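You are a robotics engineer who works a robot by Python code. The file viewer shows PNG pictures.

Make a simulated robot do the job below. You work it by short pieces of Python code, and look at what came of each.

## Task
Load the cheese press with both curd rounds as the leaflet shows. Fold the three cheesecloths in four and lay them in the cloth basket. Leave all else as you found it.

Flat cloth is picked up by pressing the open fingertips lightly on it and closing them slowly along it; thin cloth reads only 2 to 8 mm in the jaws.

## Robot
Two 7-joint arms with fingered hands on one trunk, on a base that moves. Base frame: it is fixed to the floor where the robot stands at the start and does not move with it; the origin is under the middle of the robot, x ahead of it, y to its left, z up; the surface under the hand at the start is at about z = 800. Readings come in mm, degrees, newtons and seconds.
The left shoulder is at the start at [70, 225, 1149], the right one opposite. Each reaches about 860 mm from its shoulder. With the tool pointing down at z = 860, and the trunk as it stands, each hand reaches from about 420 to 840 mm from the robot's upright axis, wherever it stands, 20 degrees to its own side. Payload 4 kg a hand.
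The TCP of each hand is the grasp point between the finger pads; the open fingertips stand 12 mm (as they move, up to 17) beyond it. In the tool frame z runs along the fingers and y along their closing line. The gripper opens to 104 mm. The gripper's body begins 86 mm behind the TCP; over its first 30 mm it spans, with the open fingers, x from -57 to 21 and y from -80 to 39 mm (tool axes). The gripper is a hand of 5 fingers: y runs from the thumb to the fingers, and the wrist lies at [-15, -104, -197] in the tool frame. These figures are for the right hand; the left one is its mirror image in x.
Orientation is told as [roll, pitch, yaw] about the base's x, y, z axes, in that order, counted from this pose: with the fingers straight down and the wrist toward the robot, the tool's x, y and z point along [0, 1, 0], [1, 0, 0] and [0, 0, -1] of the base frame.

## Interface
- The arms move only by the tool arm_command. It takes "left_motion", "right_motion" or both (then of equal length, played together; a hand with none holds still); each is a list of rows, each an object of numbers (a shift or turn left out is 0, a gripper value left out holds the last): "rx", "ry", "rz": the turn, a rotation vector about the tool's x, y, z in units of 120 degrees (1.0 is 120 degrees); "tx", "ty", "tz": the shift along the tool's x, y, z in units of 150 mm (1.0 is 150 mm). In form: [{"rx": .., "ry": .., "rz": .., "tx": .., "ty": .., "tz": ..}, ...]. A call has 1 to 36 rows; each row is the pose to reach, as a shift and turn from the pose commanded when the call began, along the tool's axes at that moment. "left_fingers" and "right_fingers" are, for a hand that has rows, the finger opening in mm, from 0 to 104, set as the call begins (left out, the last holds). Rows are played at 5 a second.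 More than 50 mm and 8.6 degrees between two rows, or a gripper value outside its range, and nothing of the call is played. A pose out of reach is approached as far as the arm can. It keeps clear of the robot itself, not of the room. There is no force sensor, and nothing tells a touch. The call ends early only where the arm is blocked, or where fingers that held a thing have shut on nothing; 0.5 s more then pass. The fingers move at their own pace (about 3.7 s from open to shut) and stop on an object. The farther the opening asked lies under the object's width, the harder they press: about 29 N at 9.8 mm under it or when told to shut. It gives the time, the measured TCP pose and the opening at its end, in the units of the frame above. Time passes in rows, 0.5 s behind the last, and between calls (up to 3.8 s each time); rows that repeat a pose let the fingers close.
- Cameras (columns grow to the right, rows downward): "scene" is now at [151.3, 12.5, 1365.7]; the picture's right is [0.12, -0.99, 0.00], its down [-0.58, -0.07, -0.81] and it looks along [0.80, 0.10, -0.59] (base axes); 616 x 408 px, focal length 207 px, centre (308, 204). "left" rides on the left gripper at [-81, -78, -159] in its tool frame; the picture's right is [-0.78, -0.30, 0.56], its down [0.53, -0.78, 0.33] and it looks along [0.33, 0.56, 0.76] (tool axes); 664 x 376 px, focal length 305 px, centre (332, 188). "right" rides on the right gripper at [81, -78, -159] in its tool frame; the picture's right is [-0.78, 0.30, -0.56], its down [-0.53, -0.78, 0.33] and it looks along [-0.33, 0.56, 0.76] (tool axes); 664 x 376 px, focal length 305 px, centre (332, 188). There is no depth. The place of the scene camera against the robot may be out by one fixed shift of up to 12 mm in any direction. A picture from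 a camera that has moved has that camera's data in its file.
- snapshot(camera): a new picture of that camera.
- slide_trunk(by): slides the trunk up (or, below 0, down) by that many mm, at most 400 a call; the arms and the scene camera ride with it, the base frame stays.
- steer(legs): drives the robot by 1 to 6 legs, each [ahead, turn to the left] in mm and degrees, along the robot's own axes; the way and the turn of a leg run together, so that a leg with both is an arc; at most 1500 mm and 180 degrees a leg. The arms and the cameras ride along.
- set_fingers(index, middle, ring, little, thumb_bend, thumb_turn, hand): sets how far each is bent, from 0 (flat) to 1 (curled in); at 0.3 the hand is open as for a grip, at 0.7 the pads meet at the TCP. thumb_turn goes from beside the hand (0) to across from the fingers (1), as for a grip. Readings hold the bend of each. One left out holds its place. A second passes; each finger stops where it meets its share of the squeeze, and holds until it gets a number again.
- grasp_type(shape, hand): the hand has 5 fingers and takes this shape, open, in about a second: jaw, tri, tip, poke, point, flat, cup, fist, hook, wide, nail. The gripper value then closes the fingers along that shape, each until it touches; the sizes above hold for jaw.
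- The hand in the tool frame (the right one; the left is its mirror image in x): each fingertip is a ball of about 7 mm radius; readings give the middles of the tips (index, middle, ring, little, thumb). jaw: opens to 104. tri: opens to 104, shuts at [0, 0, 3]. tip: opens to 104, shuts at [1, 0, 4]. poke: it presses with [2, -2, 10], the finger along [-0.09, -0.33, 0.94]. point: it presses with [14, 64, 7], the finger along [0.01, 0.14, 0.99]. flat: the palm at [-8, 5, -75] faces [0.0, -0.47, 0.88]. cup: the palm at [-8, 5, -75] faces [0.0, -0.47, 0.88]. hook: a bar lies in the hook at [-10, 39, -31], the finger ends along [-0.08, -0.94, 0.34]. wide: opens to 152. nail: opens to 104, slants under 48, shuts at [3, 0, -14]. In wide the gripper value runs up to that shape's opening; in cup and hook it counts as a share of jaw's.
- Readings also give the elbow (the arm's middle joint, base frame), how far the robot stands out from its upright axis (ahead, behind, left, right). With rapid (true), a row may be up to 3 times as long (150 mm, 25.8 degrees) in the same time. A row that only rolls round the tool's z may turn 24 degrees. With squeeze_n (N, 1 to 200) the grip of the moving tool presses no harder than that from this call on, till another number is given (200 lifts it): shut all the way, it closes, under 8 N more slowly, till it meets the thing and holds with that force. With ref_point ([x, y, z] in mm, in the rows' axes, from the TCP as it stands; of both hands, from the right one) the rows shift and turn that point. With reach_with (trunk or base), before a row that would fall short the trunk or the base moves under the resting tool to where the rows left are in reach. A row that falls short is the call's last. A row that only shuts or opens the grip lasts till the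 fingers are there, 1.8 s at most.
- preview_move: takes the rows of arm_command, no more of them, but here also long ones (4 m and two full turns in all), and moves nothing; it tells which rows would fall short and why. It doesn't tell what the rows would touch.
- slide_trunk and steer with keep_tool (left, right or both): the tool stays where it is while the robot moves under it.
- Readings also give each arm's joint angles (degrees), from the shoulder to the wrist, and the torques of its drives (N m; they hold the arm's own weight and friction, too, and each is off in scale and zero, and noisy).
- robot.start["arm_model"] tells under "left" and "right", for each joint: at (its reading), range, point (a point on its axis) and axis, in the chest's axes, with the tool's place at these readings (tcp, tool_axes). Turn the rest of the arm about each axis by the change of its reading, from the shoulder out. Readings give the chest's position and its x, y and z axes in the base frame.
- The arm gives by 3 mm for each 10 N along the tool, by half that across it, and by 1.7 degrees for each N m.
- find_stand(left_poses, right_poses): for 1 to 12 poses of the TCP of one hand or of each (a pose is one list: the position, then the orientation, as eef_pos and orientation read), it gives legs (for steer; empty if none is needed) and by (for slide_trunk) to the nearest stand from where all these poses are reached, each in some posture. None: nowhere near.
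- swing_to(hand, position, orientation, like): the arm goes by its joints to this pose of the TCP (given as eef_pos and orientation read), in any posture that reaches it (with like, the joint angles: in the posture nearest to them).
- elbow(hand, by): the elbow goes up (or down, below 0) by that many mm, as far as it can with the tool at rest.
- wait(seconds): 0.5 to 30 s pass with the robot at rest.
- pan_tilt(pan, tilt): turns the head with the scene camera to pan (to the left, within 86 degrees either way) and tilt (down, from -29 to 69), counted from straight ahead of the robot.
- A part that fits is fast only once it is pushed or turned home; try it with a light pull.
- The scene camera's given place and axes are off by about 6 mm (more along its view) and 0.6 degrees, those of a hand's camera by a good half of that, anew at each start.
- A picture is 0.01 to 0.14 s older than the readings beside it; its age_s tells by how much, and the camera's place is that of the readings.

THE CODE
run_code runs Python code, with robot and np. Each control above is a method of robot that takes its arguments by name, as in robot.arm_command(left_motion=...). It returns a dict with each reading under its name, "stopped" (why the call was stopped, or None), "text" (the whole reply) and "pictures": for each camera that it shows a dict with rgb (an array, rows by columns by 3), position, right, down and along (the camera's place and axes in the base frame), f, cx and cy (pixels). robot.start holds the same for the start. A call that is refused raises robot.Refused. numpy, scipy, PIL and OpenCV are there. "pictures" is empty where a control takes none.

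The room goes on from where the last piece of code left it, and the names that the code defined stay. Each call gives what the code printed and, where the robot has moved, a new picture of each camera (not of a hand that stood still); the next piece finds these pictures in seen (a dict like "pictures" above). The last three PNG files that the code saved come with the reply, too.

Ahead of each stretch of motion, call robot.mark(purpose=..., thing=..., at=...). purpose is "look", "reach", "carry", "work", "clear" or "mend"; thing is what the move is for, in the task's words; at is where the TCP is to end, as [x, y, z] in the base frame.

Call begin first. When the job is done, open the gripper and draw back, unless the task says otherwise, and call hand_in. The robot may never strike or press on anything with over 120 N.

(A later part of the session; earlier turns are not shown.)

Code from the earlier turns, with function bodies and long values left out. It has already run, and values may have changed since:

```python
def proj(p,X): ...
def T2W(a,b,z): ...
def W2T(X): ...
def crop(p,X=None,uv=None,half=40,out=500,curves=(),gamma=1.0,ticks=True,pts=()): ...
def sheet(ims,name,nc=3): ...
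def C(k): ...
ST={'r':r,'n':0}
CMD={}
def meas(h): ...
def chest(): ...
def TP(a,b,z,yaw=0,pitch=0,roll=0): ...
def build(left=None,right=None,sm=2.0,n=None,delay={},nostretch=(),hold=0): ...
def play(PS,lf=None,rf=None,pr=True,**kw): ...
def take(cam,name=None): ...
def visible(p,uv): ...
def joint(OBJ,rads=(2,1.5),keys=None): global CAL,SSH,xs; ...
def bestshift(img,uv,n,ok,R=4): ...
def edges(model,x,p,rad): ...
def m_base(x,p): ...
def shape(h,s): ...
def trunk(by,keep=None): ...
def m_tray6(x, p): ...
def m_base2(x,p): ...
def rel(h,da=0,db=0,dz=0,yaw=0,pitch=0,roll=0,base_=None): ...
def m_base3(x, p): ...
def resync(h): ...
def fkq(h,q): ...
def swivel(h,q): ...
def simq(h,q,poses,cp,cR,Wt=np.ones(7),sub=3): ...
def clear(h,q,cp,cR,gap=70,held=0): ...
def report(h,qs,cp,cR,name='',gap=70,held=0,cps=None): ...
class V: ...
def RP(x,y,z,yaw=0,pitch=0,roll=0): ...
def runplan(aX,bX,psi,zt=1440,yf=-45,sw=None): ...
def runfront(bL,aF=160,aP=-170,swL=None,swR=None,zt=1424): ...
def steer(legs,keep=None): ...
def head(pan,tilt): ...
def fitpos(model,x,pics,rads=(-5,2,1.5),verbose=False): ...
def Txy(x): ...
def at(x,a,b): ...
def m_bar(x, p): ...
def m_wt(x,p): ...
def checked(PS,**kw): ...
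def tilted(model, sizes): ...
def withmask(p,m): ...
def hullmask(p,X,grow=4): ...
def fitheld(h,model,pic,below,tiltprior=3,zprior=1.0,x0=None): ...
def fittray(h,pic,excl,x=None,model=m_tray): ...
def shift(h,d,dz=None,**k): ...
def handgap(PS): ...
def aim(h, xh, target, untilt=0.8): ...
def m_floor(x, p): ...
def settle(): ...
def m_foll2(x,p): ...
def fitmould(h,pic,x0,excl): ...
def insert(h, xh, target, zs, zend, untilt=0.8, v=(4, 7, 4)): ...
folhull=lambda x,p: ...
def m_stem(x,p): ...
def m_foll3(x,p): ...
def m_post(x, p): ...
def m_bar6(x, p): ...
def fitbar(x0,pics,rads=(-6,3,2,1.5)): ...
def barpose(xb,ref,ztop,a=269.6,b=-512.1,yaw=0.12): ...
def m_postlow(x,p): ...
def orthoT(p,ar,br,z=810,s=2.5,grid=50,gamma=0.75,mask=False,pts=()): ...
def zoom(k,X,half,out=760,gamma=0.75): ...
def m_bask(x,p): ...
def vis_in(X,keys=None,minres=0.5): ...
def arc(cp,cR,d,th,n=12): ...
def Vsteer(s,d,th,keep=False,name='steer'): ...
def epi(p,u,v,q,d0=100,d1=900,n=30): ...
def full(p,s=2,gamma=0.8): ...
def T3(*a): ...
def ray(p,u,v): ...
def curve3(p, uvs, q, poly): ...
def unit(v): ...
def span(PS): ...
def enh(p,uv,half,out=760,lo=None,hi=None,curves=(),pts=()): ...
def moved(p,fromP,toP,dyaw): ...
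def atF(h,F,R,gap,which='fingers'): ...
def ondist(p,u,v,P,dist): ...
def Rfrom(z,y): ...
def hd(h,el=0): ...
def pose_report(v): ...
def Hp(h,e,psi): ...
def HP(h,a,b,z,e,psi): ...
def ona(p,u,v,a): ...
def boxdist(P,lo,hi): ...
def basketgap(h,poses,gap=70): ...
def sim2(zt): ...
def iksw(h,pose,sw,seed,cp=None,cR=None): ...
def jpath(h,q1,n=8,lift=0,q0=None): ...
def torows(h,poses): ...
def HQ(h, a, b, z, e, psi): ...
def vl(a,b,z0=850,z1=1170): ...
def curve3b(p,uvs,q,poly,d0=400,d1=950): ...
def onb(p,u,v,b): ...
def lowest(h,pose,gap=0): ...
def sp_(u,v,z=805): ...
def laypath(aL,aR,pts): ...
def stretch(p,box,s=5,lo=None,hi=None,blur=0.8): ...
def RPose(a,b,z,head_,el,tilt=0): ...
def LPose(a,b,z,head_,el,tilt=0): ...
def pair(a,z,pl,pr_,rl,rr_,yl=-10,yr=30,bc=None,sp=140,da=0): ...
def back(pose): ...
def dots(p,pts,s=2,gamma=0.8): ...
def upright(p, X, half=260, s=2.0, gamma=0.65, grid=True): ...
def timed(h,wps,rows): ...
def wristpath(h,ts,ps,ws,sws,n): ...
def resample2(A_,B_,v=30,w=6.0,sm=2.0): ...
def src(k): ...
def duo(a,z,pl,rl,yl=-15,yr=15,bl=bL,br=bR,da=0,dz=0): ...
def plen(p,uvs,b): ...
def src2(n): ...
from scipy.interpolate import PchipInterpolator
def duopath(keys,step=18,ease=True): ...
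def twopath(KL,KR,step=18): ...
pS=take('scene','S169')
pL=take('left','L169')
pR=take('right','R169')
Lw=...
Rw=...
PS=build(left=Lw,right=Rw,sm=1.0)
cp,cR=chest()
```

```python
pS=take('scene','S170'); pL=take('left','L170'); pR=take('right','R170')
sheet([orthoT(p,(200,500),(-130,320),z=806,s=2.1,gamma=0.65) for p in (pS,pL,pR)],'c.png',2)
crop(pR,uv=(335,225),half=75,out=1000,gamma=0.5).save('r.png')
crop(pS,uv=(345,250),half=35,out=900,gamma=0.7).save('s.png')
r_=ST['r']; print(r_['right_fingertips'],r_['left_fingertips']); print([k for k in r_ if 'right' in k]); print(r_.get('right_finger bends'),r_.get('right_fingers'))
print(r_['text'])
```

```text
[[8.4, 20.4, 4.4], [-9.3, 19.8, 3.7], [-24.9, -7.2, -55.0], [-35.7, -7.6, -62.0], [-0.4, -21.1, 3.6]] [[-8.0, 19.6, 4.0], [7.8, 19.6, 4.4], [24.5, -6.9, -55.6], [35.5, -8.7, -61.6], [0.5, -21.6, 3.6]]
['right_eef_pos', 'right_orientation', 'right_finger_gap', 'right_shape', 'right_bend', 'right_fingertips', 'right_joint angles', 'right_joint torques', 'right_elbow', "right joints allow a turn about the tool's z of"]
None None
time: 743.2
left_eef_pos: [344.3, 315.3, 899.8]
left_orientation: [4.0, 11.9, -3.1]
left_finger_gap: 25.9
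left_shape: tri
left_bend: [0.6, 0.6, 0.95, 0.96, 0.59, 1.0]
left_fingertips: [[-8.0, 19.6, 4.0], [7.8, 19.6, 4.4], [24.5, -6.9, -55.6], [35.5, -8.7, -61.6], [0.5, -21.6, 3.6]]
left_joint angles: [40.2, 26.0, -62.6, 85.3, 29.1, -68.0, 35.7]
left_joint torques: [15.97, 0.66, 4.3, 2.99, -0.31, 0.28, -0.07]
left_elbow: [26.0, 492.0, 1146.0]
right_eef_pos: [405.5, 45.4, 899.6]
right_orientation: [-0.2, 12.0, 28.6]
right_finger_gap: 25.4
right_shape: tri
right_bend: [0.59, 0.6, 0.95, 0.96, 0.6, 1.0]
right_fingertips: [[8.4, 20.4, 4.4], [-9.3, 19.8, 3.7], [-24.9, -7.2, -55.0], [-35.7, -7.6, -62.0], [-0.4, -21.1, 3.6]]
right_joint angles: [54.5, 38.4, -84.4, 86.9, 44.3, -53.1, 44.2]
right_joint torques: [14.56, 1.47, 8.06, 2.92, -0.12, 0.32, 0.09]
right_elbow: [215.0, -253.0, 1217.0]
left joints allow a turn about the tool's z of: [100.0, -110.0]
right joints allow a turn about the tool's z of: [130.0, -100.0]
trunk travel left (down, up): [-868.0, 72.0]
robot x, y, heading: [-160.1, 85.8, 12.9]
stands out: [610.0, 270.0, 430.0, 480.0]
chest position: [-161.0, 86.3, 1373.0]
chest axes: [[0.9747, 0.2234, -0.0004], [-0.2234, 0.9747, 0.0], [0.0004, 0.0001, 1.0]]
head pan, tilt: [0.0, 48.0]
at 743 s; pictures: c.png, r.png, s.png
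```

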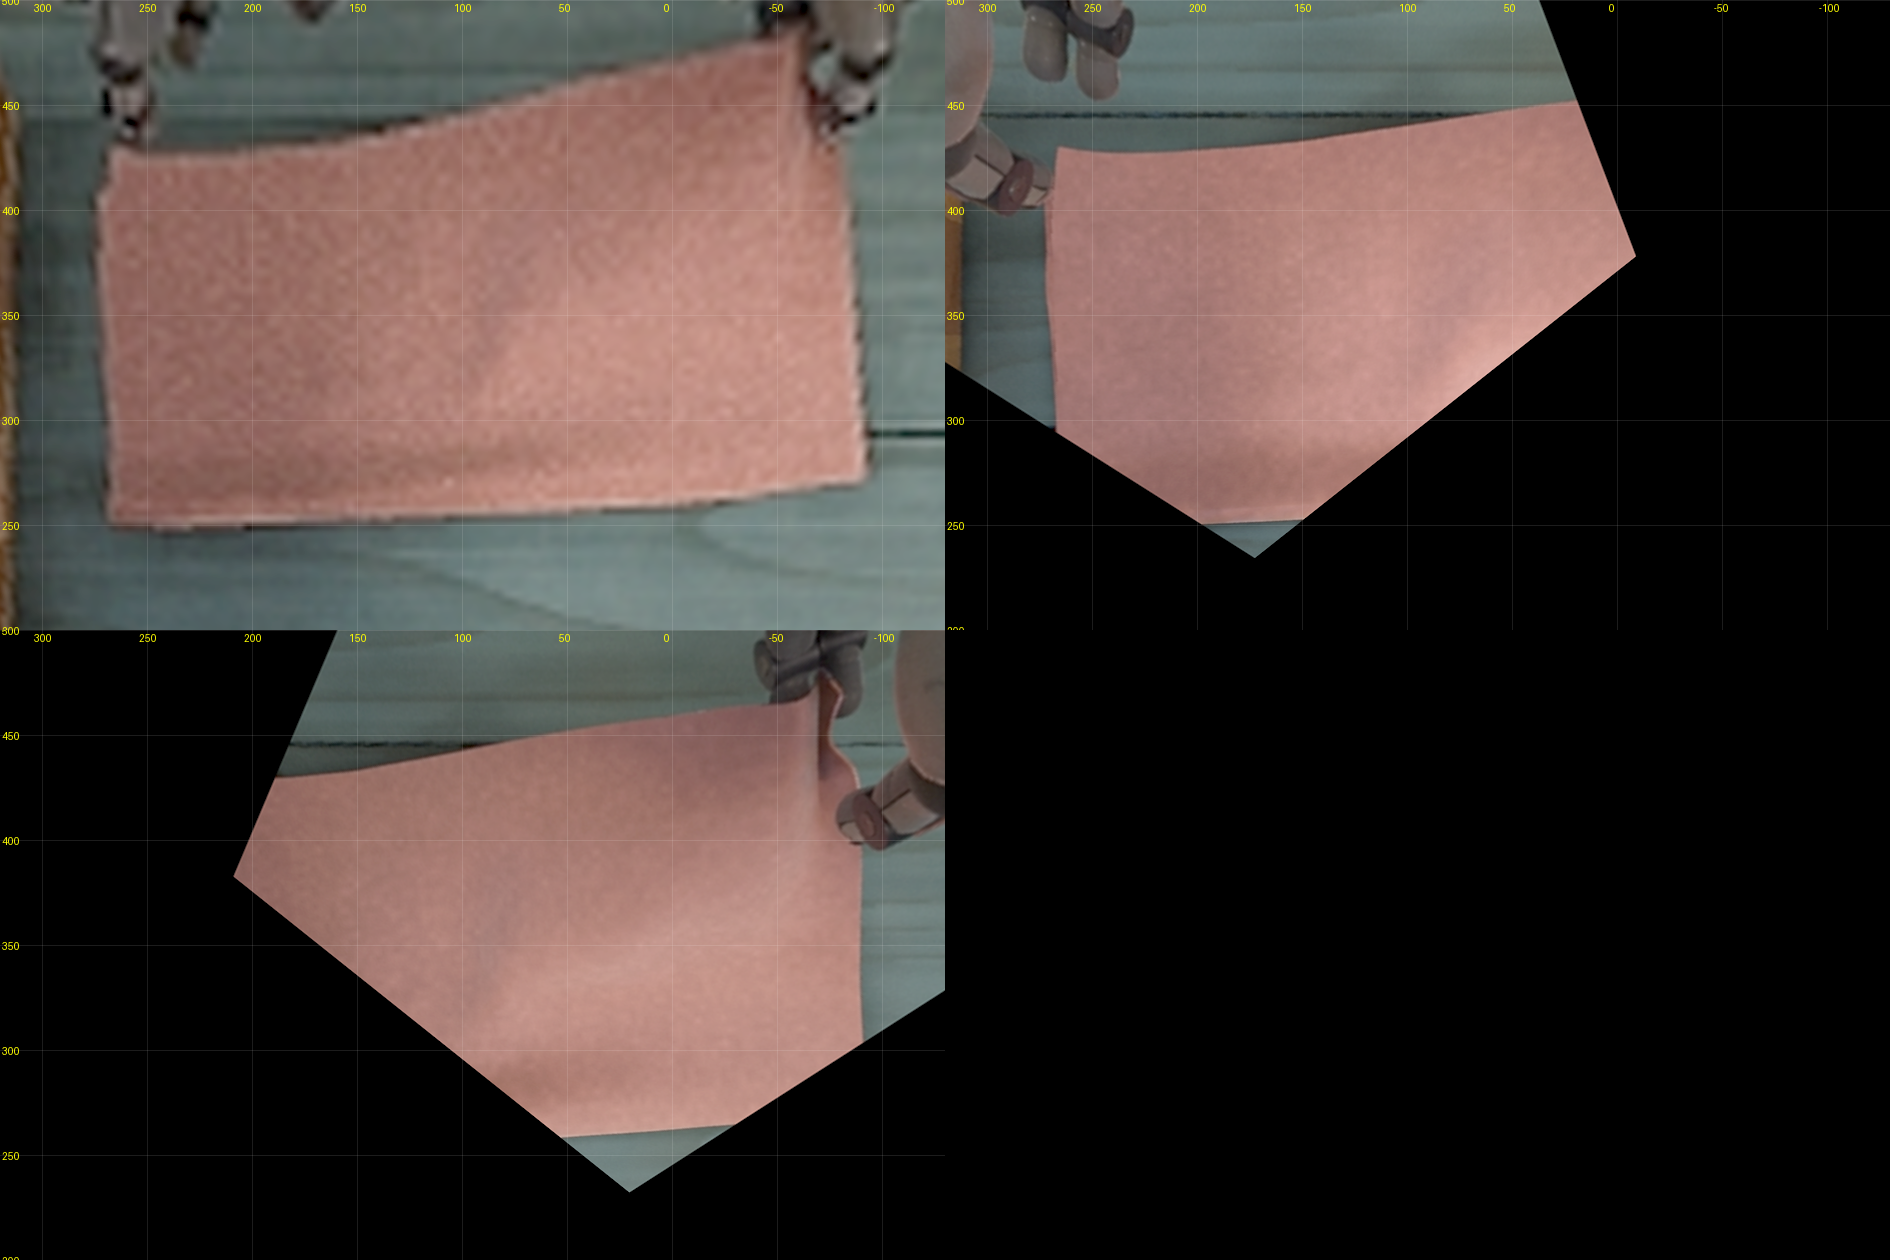

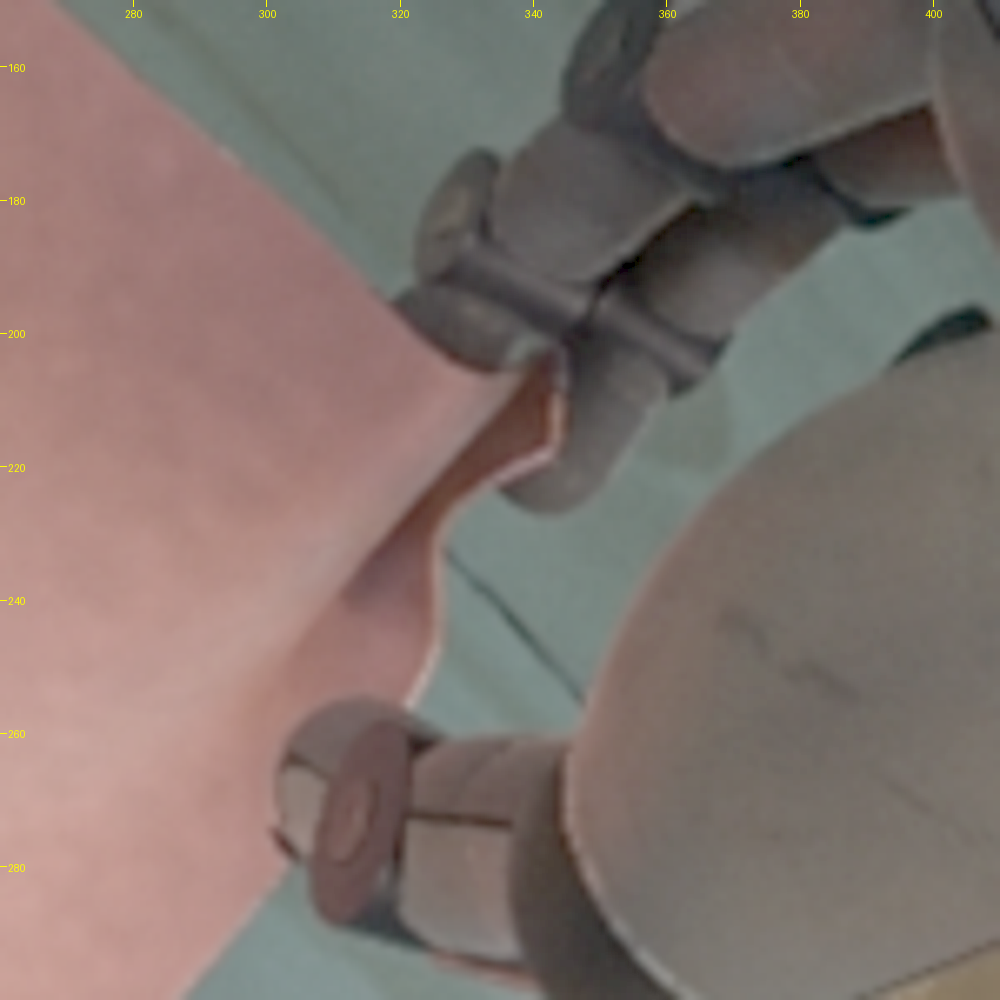

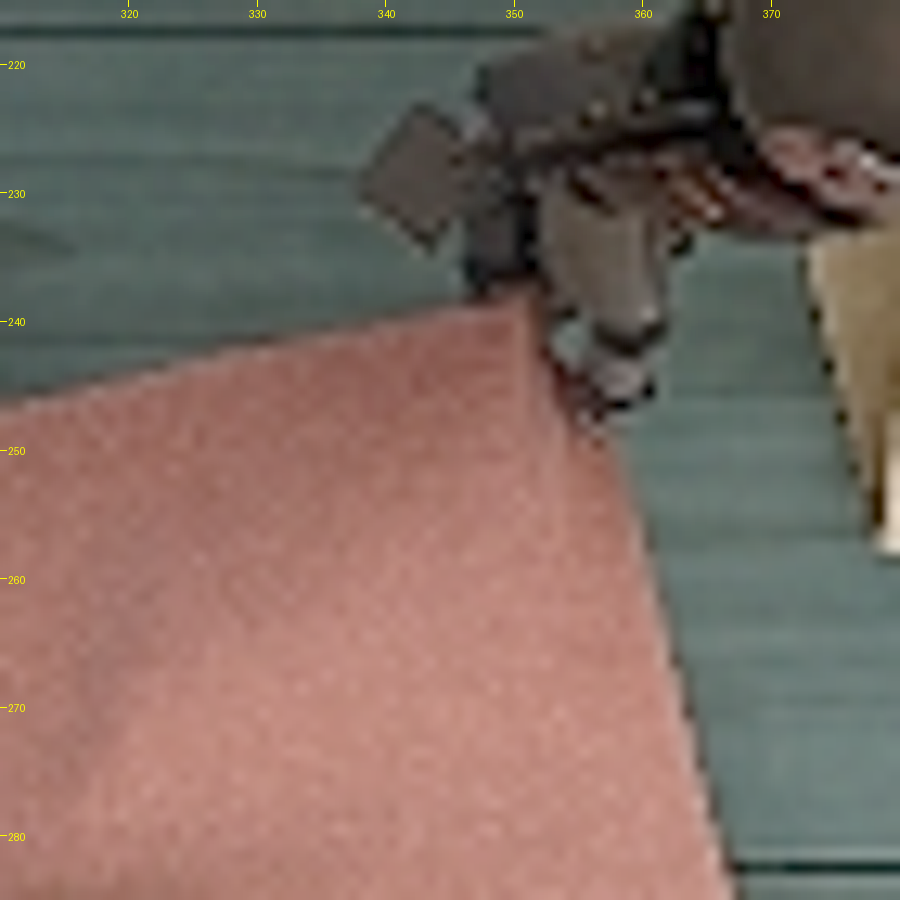

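```python
import cv2
def pinkness(p):
    im=np.asarray(p['rgb']).astype('float32'); return (im[...,0]-im[...,1])/(im.sum(2)/3+10)
def edge_a(p,b,z,a0=395,a1=520):
    k=pinkness(p); A=np.arange(a0,a1,0.5)
    uv=np.array([proj(p,T2W(a,b,z))[:2] for a in A],'float32')
    H,W=k.shape; ok=(uv[:,0]>1)&(uv[:,0]<W-2)&(uv[:,1]>1)&(uv[:,1]<H-2)
    v=cv2.remap(k,uv[:,0].reshape(1,-1).copy(),uv[:,1].reshape(1,-1).copy(),cv2.INTER_LINEAR)[0]
    for i in range(1,len(A)):
        if ok[i] and ok[i-1] and v[i-1]>=0.05>v[i]: return A[i-1]+0.5*(v[i-1]-0.05)/(v[i-1]-v[i])
    return np.nan
# calibration on the earlier flat hem
for b in (200,150,100,50,0): print('flat',b,[round(float(edge_a(C(n),b,803.5,380,450)),1) for n in ('S168','L168','R168')])
for b in (255,230,200,170,140,110,80,50,20,-10,-30):
    out=[]
    for z in (804,815,830,850,880):
        out.append([round(float(edge_a(p,b,z,370,520)),1) for p in (pS,pL,pR)])
    print(b,out)
```

```text
flat 200 [416.7, 412.8, 412.2]
flat 150 [417.2, 413.1, 412.7]
flat 100 [416.0, 412.6, 412.3]
flat 50 [416.5, 412.9, 412.9]
flat 0 [418.7, 413.6, 413.7]
255 [[487.6, 430.8, nan], [494.7, 427.4, nan], [487.2, 422.9, nan], [414.1, 407.3, nan], [391.8, 404.2, nan]]
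230 [[434.4, 429.7, nan], [428.3, 425.8, nan], [419.7, 420.5, nan], [408.5, 413.4, nan], [391.6, 403.6, nan]]
200 [[436.4, 431.2, nan], [429.7, 427.1, nan], [420.7, 421.5, nan], [409.1, 413.8, nan], [391.6, 402.6, nan]]
170 [[439.6, 433.8, 433.3], [433.2, 429.6, 428.8], [424.5, 423.9, 422.9], [413.0, 416.3, nan], [395.5, 405.0, nan]]
140 [[445.2, 437.4, 437.8], [438.7, 433.3, 432.7], [430.0, 427.6, 425.9], [418.1, 420.1, 417.7], [400.3, 408.8, 405.7]]
110 [[450.7, 442.1, 443.7], [444.2, 437.9, 438.4], [435.3, 432.3, 431.8], [423.4, 424.7, 422.6], [405.7, 413.3, 408.9]]
80 [[458.7, 446.3, 448.8], [452.1, 442.2, 444.0], [443.2, 436.6, 437.2], [431.3, 428.6, 428.6], [413.7, 417.2, 414.8]]
50 [[467.4, 450.2, 454.1], [461.1, 446.1, 449.2], [452.5, 440.4, 442.4], [441.1, 432.8, 433.5], [423.9, nan, 420.0]]
20 [[474.8, 454.5, 458.6], [468.2, nan, 453.7], [459.2, nan, 447.0], [447.1, nan, 438.1], [429.3, nan, 424.7]]
-10 [[481.3, nan, 462.6], [474.8, nan, 457.7], [465.9, nan, 451.1], [453.9, nan, 442.3], [436.3, nan, 429.0]]
-30 [[486.3, nan, 465.5], [480.0, nan, 460.5], [471.3, nan, 453.5], [460.5, nan, 444.5], [450.7, nan, 461.3]]
at 743 s; pictures: none, as the robot has not moved
```

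```python
def tipkey(a,b,z,yaw,pitch,roll,gap=40):
    # pose whose finger pads (mean of index, middle) stand at a,b,z
    p,R=TP(a,b,z,yaw,pitch,roll); X=W2T(p-R@np.array([0,gap/2+7,4.3]))
    return (X[0],X[1],X[2],yaw,pitch,roll)
def onepath(h,K,step=16):
    K=np.array(K,float); d=np.linalg.norm(np.diff(K[:,:3],axis=0),axis=1)
    d=np.maximum(d,np.linalg.norm(np.diff(K[:,3:],axis=0),axis=1)*step/6)
    s=np.r_[0,np.cumsum(d)]; f=PchipInterpolator(s,K,axis=0)
    n=int(np.ceil(s[-1]/step))+1; w=np.ones(n); w[0]=0.5; w[-1]=0.4
    return [TP(*k) for k in f(np.cumsum(w)/w.sum()*s[-1])]
cur=(405,232,900,-16,12,4)
for rl,yw,be in [(-15,-15,95),(-20,-20,95),(-15,-30,95),(-20,-20,105)]:
    K=[cur,tipkey(450,160,872,yw,20,rl*0.6),tipkey(450,be+4,845,yw,27,rl),tipkey(440,be,822,yw,28,rl),tipkey(418,be+4,819,yw,28,rl)]
    W_=onepath('left',K,18)
    cp,cR=chest(); qs=simq('left',ST['r']['left_joint angles'],W_,cp,cR,sub=2); report('left',qs,cp,cR,'%d %d'%(rl,yw))
    print(len(W_),handgap({'left':W_}),np.round(K[-1]),lowest('left',W_[-1],40))
```

```text
-15 -15      arm leaf 290 post 488 | hand leaf 205 post 398 wall 448 | marg 20 J2 | L 506-620 | sw 45..57 end 45 [ 44   2 -59  47  47 -62  28]
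12 23.476386998437334 [397. 106. 835. -15.  28. -15.] [808.3 813.5 837.4 837.5 844.8 873.8]
-20 -20      arm leaf 304 post 506 | hand leaf 219 post 414 wall 445 | marg 20 J2 | L 506-626 | sw 44..57 end 45 [ 44   3 -57  44  54 -60  20]
12 34.13032010275177 [398. 108. 835. -20.  28. -20.] [806.1 813.9 833.  837.4 844.2 869. ]
-15 -30      arm leaf 286 post 493 | hand leaf 213 post 401 wall 438 | marg 15 J2 | L 508-636 | sw 47..58 end 49 [ 48  -1 -61  38  55 -62   8]
11 21.71013482376371 [400. 111. 835. -30.  28. -15.] [808.3 813.5 837.4 837.5 844.8 873.8]
-20 -20      arm leaf 313 post 516 | hand leaf 228 post 424 wall 445 | marg 22 J2 | L 506-624 | sw 45..57 end 46 [ 44   4 -57  45  54 -61  19]
11 40.70082131337898 [398. 118. 835. -20.  28. -20.] [806.1 813.9 833.  837.4 844.2 869. ]
at 743 s; pictures: none, as the robot has not moved
```

```python
K=[cur,tipkey(446,165,876,-14,19,-8),tipkey(450,104,846,-13,24,-15),tipkey(441,98,823,-13,25,-15),tipkey(416,104,819,-13,25,-15)]
W_=onepath('left',K,17)
print(len(W_),handgap({'left':W_}))
for p,R in W_: print(W2T(p+R@np.array([0,27,4.3])).round(),W2T(p+R@np.array([0,-28,3.6])).round())
assert handgap({'left':W_})>18
robot.mark(purpose='mend',thing='pink cheesecloth: top layer pulled too far; slip the left fingers under its raised edge',at=list(map(float,W_[-1][0])))
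r_=checked({'left':W_},lf=40)
```

```text
12 20.69551120678443
[433. 217. 889.] [381. 232. 902.]
[438. 201. 886.] [387. 215. 901.]
[442. 186. 882.] [392. 199. 899.]
[445. 170. 878.] [395. 183. 896.]
[447. 154. 873.] [397. 166. 892.]
[449. 136. 866.] [399. 148. 887.]
[450. 119. 859.] [400. 131. 881.]
[450. 107. 850.] [401. 118. 872.]
[448. 100. 835.] [399. 112. 859.]
[440.  98. 822.] [391. 109. 846.]
[424. 101. 819.] [376. 113. 843.]
[416. 104. 819.] [368. 115. 843.]
left(12)     arm leaf 299 post 490 | hand leaf 213 post 401 wall 451 | marg 24 J2 | L 505-607 | sw 45..57 end 45 [ 41   5 -59  54  43 -61  33]
t 746.0 chest [-161.7, 86.4, 1372.1] hd 12.91
left T [394.  110.7 833.4] oriT [-15.   24.7 -13.2] err [-0.1  0.5 -0.8] gap 39.4 q [ 41   6 -58  54  43 -60  32] elbT [ 155  360 1130]
at 746 s; pictures: scene, left
```

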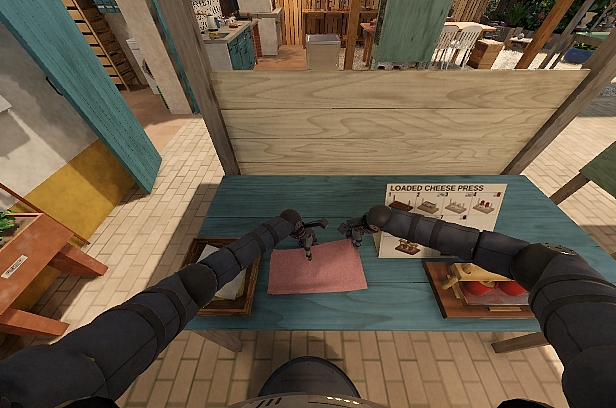

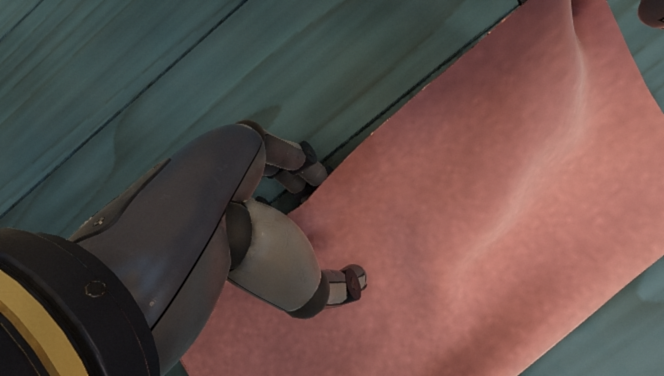

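```python
pS=take('scene','S171'); pL=take('left','L171'); pR=take('right','R171')
r_=ST['r']; print(r_['left_fingertips'])
p_,R_=meas('left'); tp=[p_+R_@np.array(t) for t in r_['left_fingertips']]; print([W2T(t).round() for t in tp])
sheet([crop(pL,uv=(325,205),half=80,out=900,gamma=0.55,pts=[tp[0],tp[1],tp[4]]),orthoT(pR,(330,490),(20,220),z=835,s=4.5,gamma=0.6)],'a.png',2)
full(pR,2,0.6).save('r.png')
```

```text
[[-7.6, 26.7, 4.0], [8.4, 27.0, 3.3], [24.5, -6.9, -55.6], [35.5, -8.7, -61.6], [0.2, -27.9, 2.4]]
[array([415.,  97., 821.]), array([417., 113., 817.]), array([416., 145., 879.]), array([418., 157., 883.]), array([368., 116., 843.])]
at 746 s; pictures: a.png, r.png
```

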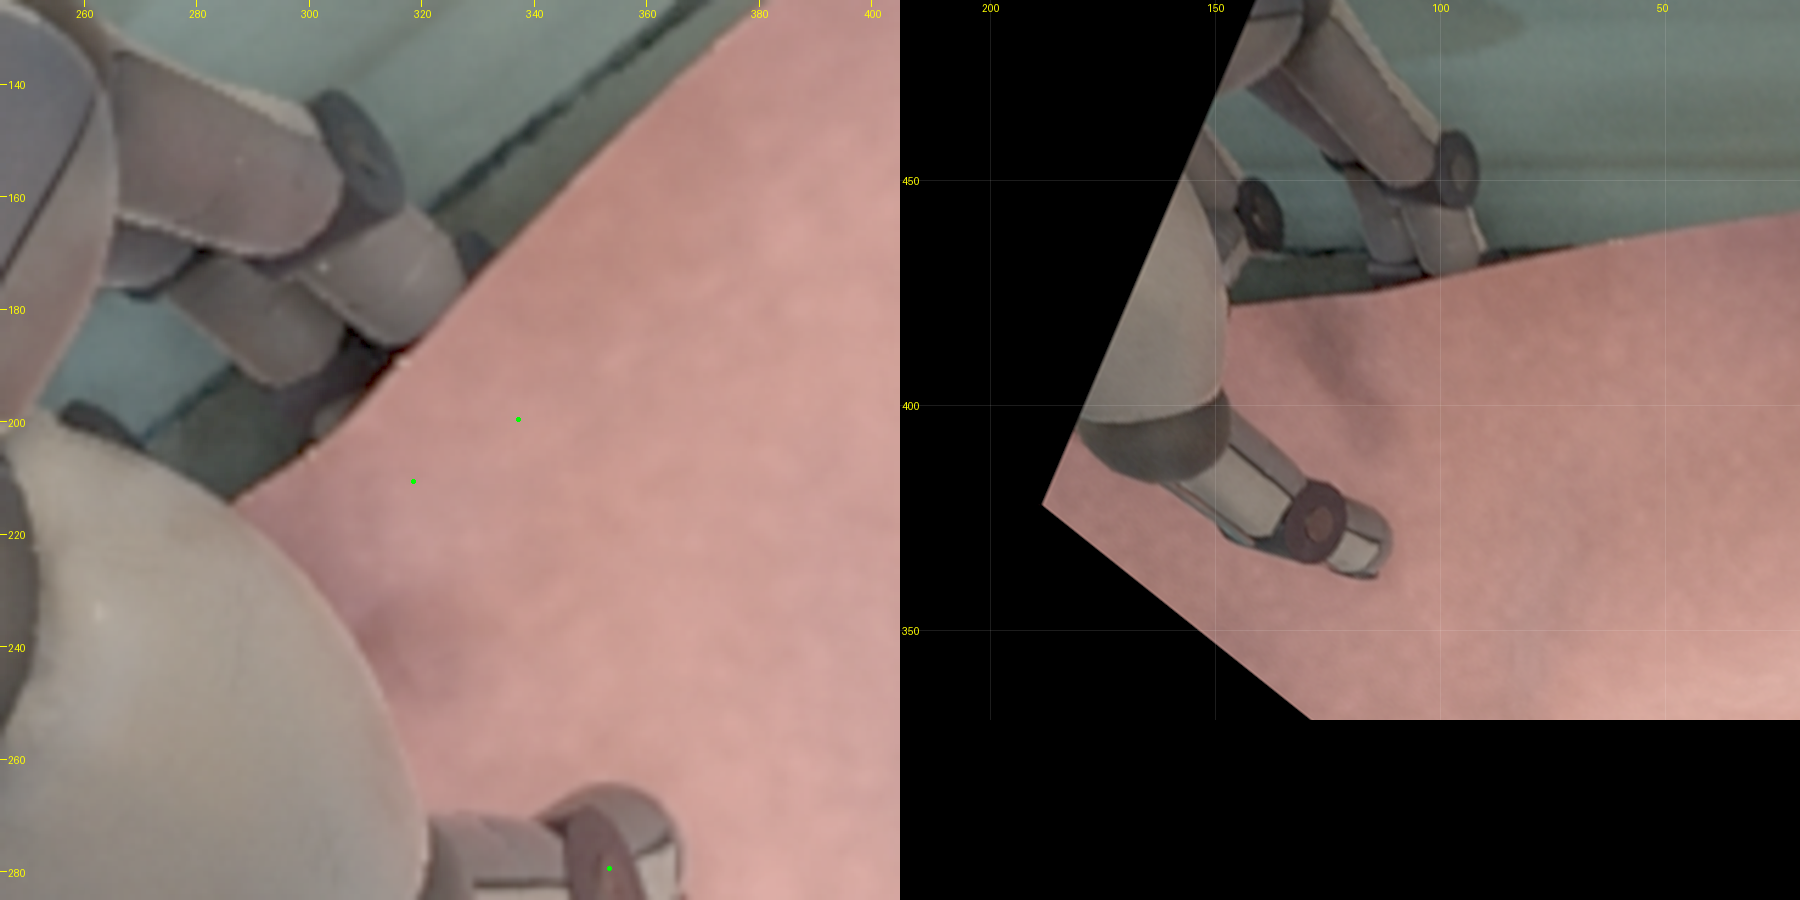

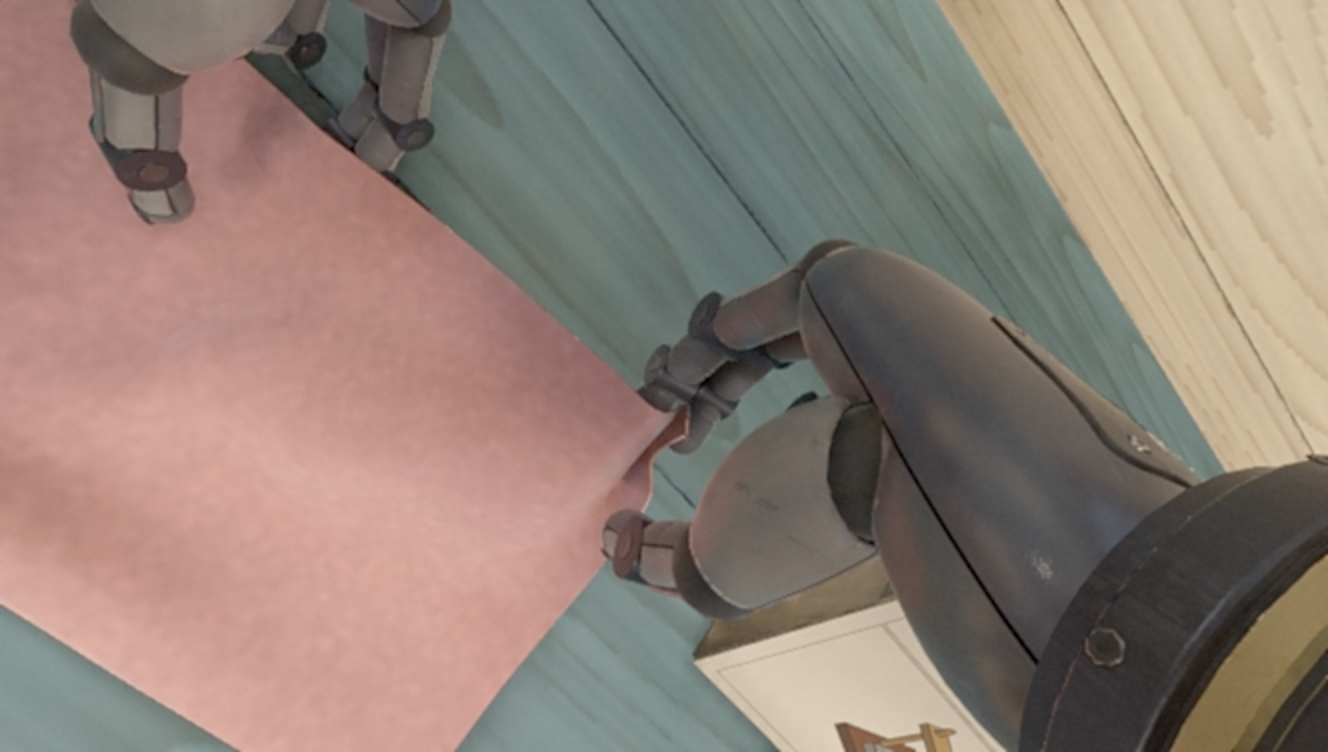

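```python
K=[tipkey(416,104,819,-13,25,-15),tipkey(412,135,818.5,-12,25,-13),tipkey(410,190,818,-9,25,-7),tipkey(409,236,818,-6,25,-1)]
W_=onepath('left',K,12)
print(len(W_),handgap({'left':W_}),basketgap('left',W_,40))
robot.mark(purpose='mend',thing='pink cheesecloth: run the fingers along under the top edge to its left corner',at=list(map(float,W_[-1][0])))
r_=checked({'left':W_})
```

```text
12 23.35873918151472 20.0
left(12)     arm leaf 315 post 495 | hand leaf 231 post 406 wall 485 | marg 29 J2 | L 553-587 | sw 45..55 end 55 [ 39  20 -60  68  37 -68  36]
t 749.0 chest [-161.4, 86.2, 1372.4] hd 12.91
left T [386.5 238.  832.8] oriT [-1.  24.8 -6.2] err [-0.  -0.5 -0.5] gap 39.4 q [ 39  20 -61  68  37 -68  36] elbT [ 138  440 1133]
at 749 s; pictures: scene, left
```

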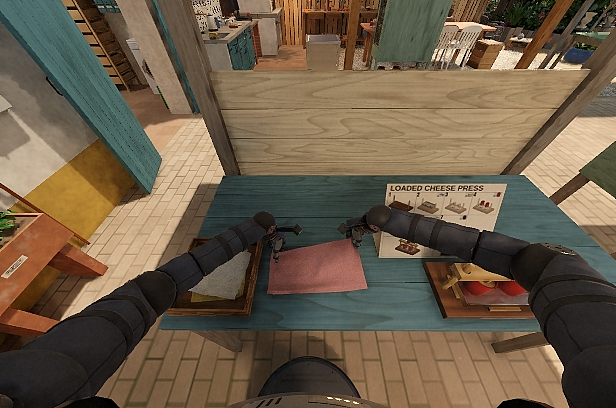

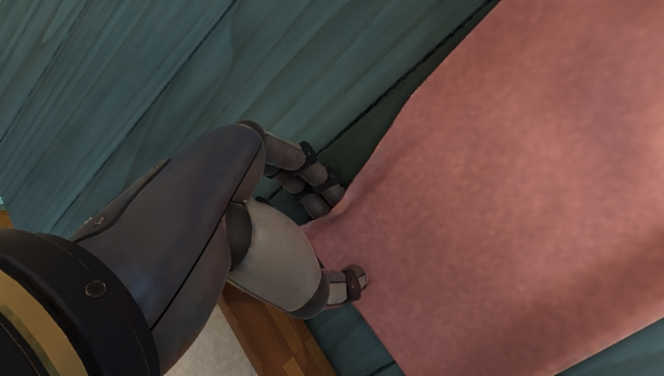

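```python
pS=take('scene','S172'); pL=take('left','L172'); pR=take('right','R172')
r_=ST['r']; print(r_['left_fingertips'])
p_,R_=meas('left'); tp=[p_+R_@np.array(t) for t in r_['left_fingertips']]; print([W2T(t).round() for t in tp])
sheet([crop(pL,uv=(340,220),half=70,out=950,gamma=0.55,pts=[tp[0],tp[1],tp[4]]),crop(pS,uv=(280,255),half=25,out=950,gamma=0.6,pts=[tp[0],tp[1],tp[4]])],'a.png',2)
sheet([orthoT(p,(230,470),(100,320),z=815,s=3,gamma=0.6) for p in (pS,pL,pR)],'c.png',3)
full(pR,2,0.6).save('r.png')
```

```text
[[-7.6, 26.7, 4.0], [8.4, 27.0, 3.3], [24.5, -6.9, -55.6], [35.5, -8.7, -61.6], [0.2, -27.9, 2.4]]
[array([408., 228., 818.]), array([410., 244., 818.]), array([406., 261., 886.]), array([408., 272., 892.]), array([360., 241., 842.])]
at 749 s; pictures: a.png, c.png, r.png
```

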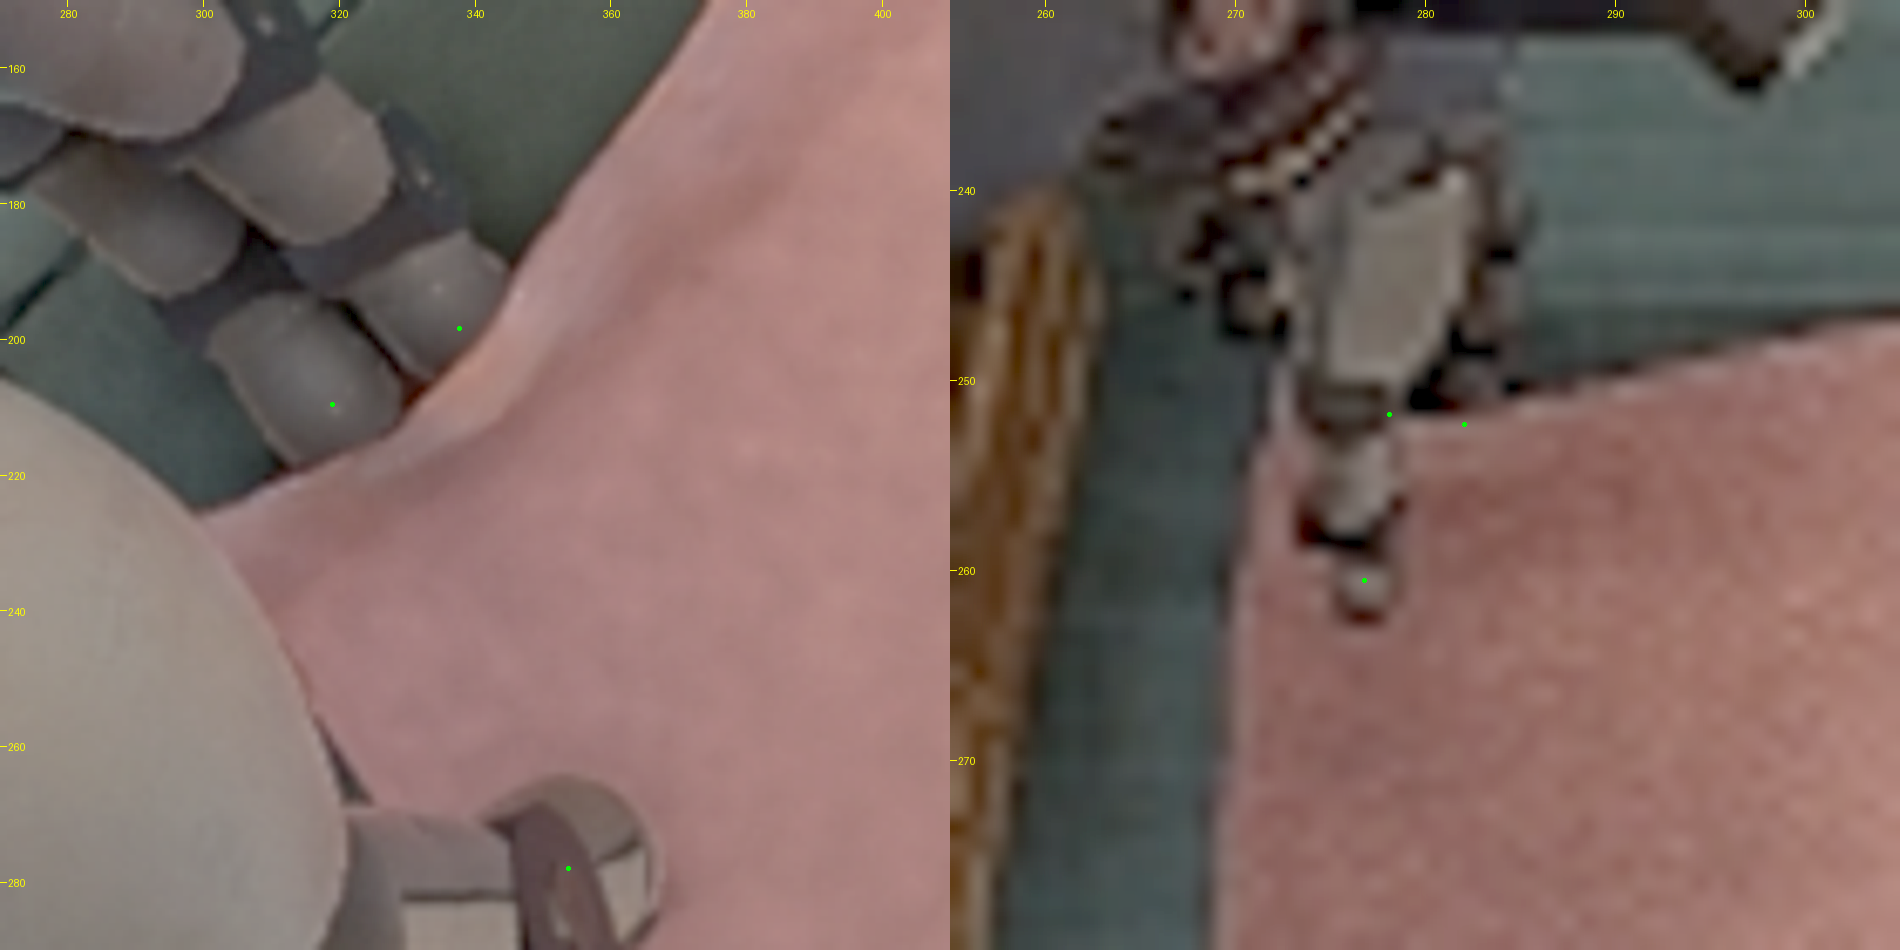

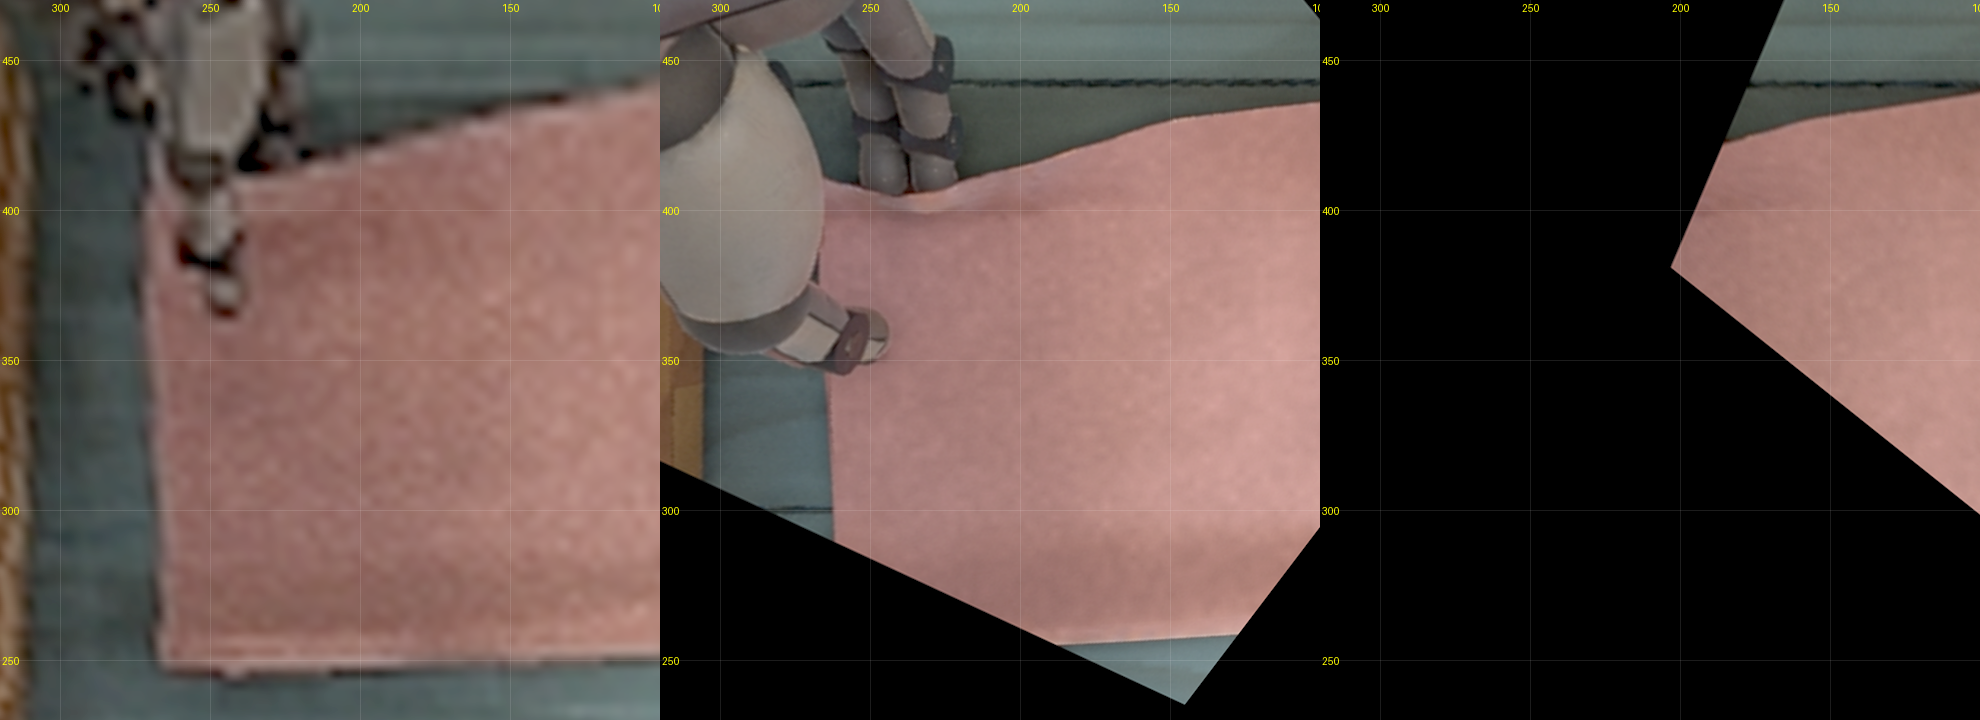

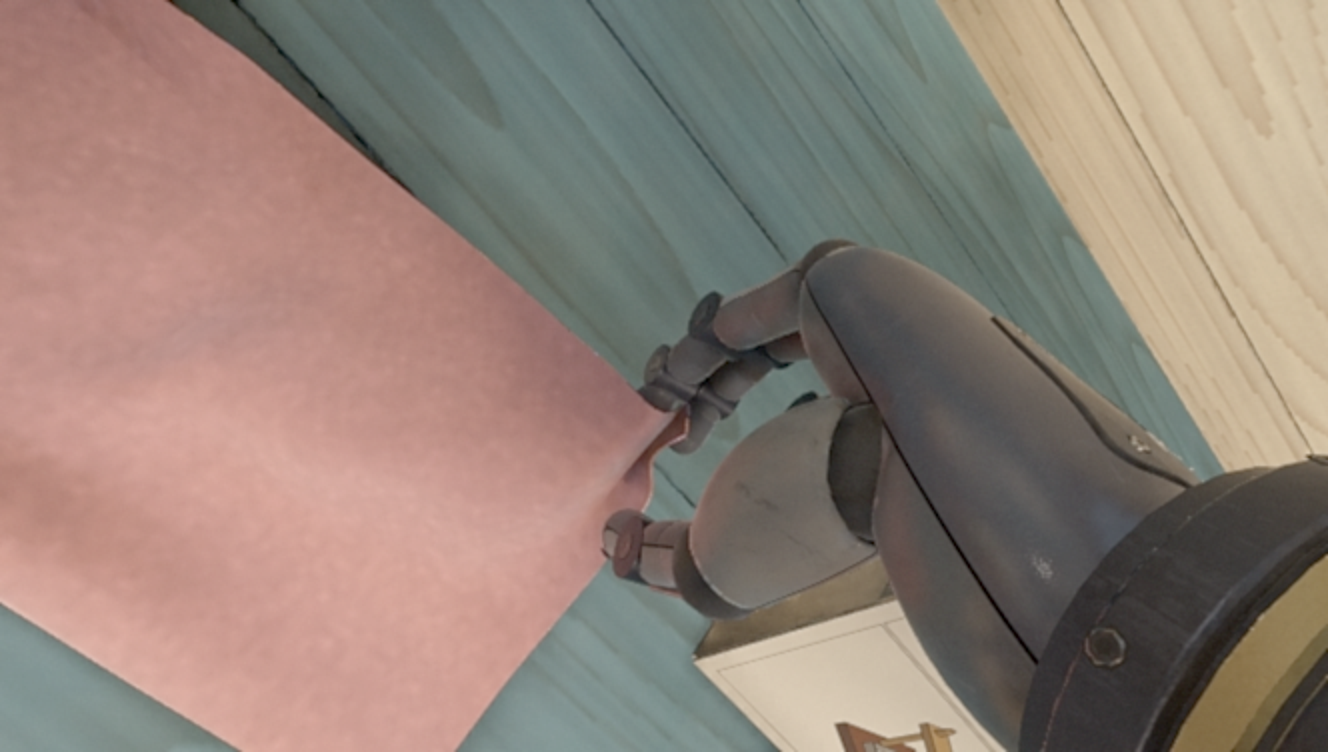

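```python
p0,R0=CMD['left']
sh=[1.5,4.2,7,9.8,12.6,15.2,17.2,18,18,18]
PS={'left':[(p0+R0@np.array([0,s_,0]),R0) for s_ in sh],'right':[CMD['right']]*len(sh)}
print(W2T(PS['left'][-1][0]).round(),basketgap('left',PS['left'][-1:],0))
robot.mark(purpose='mend',thing='pink cheesecloth: pinch both corners of the top layer again',at=list(map(float,PS['left'][-1][0])))
r_=play(PS,lf=0,rf=0,squeeze_n=12)
print(r_['left_fingertips'],r_['right_fingertips'])
```

```text
[403. 237. 826.] 19.9
t 751.5 chest [-161.3, 86.2, 1372.4] hd 12.91
left T [403.2 236.4 825.2] oriT [-0.9 24.8 -6.2] err [ 0.5 -0.3 -0.5] gap 0.0 q [ 41  17 -61  61  38 -66  34] elbT [ 147  425 1136]
right T [405.2 -45.  899.8] oriT [-0.2 12.  15.8] err [ 0.2 -0.  -0.2] gap 0.0 q [ 55  38 -84  87  44 -53  44] elbT [ 155 -294 1217]
[[-9.3, -0.7, 3.3], [8.8, -0.7, 4.1], [24.9, -7.3, -58.5], [35.9, -7.6, -63.4], [0.0, -3.3, 1.8]] [[9.6, 1.9, 4.6], [-8.0, -2.3, 2.9], [-25.4, -5.9, -63.7], [-35.9, -6.6, -69.5], [1.2, -6.3, 3.8]]
at 752 s; pictures: scene, right, left
```

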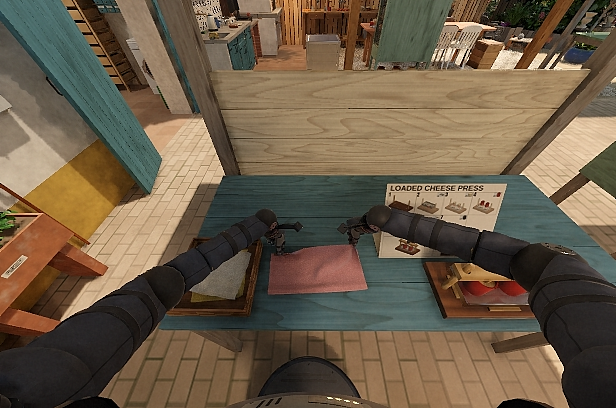

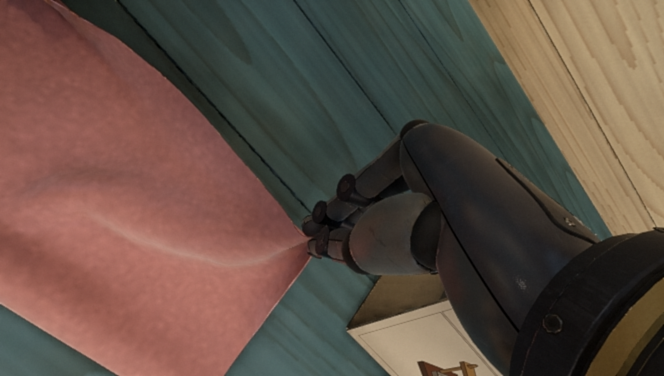

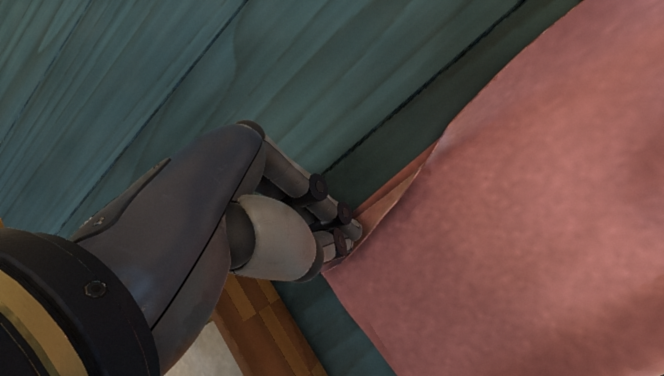

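```python
pS=take('scene','S173'); pL=take('left','L173'); pR=take('right','R173')
r_=ST['r']
p_,R_=meas('left'); tp=[p_+R_@np.array(t) for t in r_['left_fingertips']]; print([W2T(t).round() for t in tp])
sheet([crop(pL,uv=(365,225),half=70,out=950,gamma=0.5,pts=[tp[0],tp[1],tp[4]]),crop(pS,uv=(280,255),half=25,out=950,gamma=0.6,pts=[tp[0],tp[1],tp[4]])],'a.png',2)
sheet([orthoT(p,(230,470),(100,320),z=815,s=3,gamma=0.6) for p in (pS,pL,pR)],'c.png',3)
crop(pR,uv=(305,240),half=50,out=900,gamma=0.5).save('r.png')
print(W2T(pL['position']))
```

```text
[array([400., 227., 823.]), array([402., 245., 822.]), array([424., 260., 881.]), array([427., 271., 885.]), array([399., 237., 825.])]
[ 388.36  162.6  1006.96]
at 752 s; pictures: a.png, c.png, r.png
```

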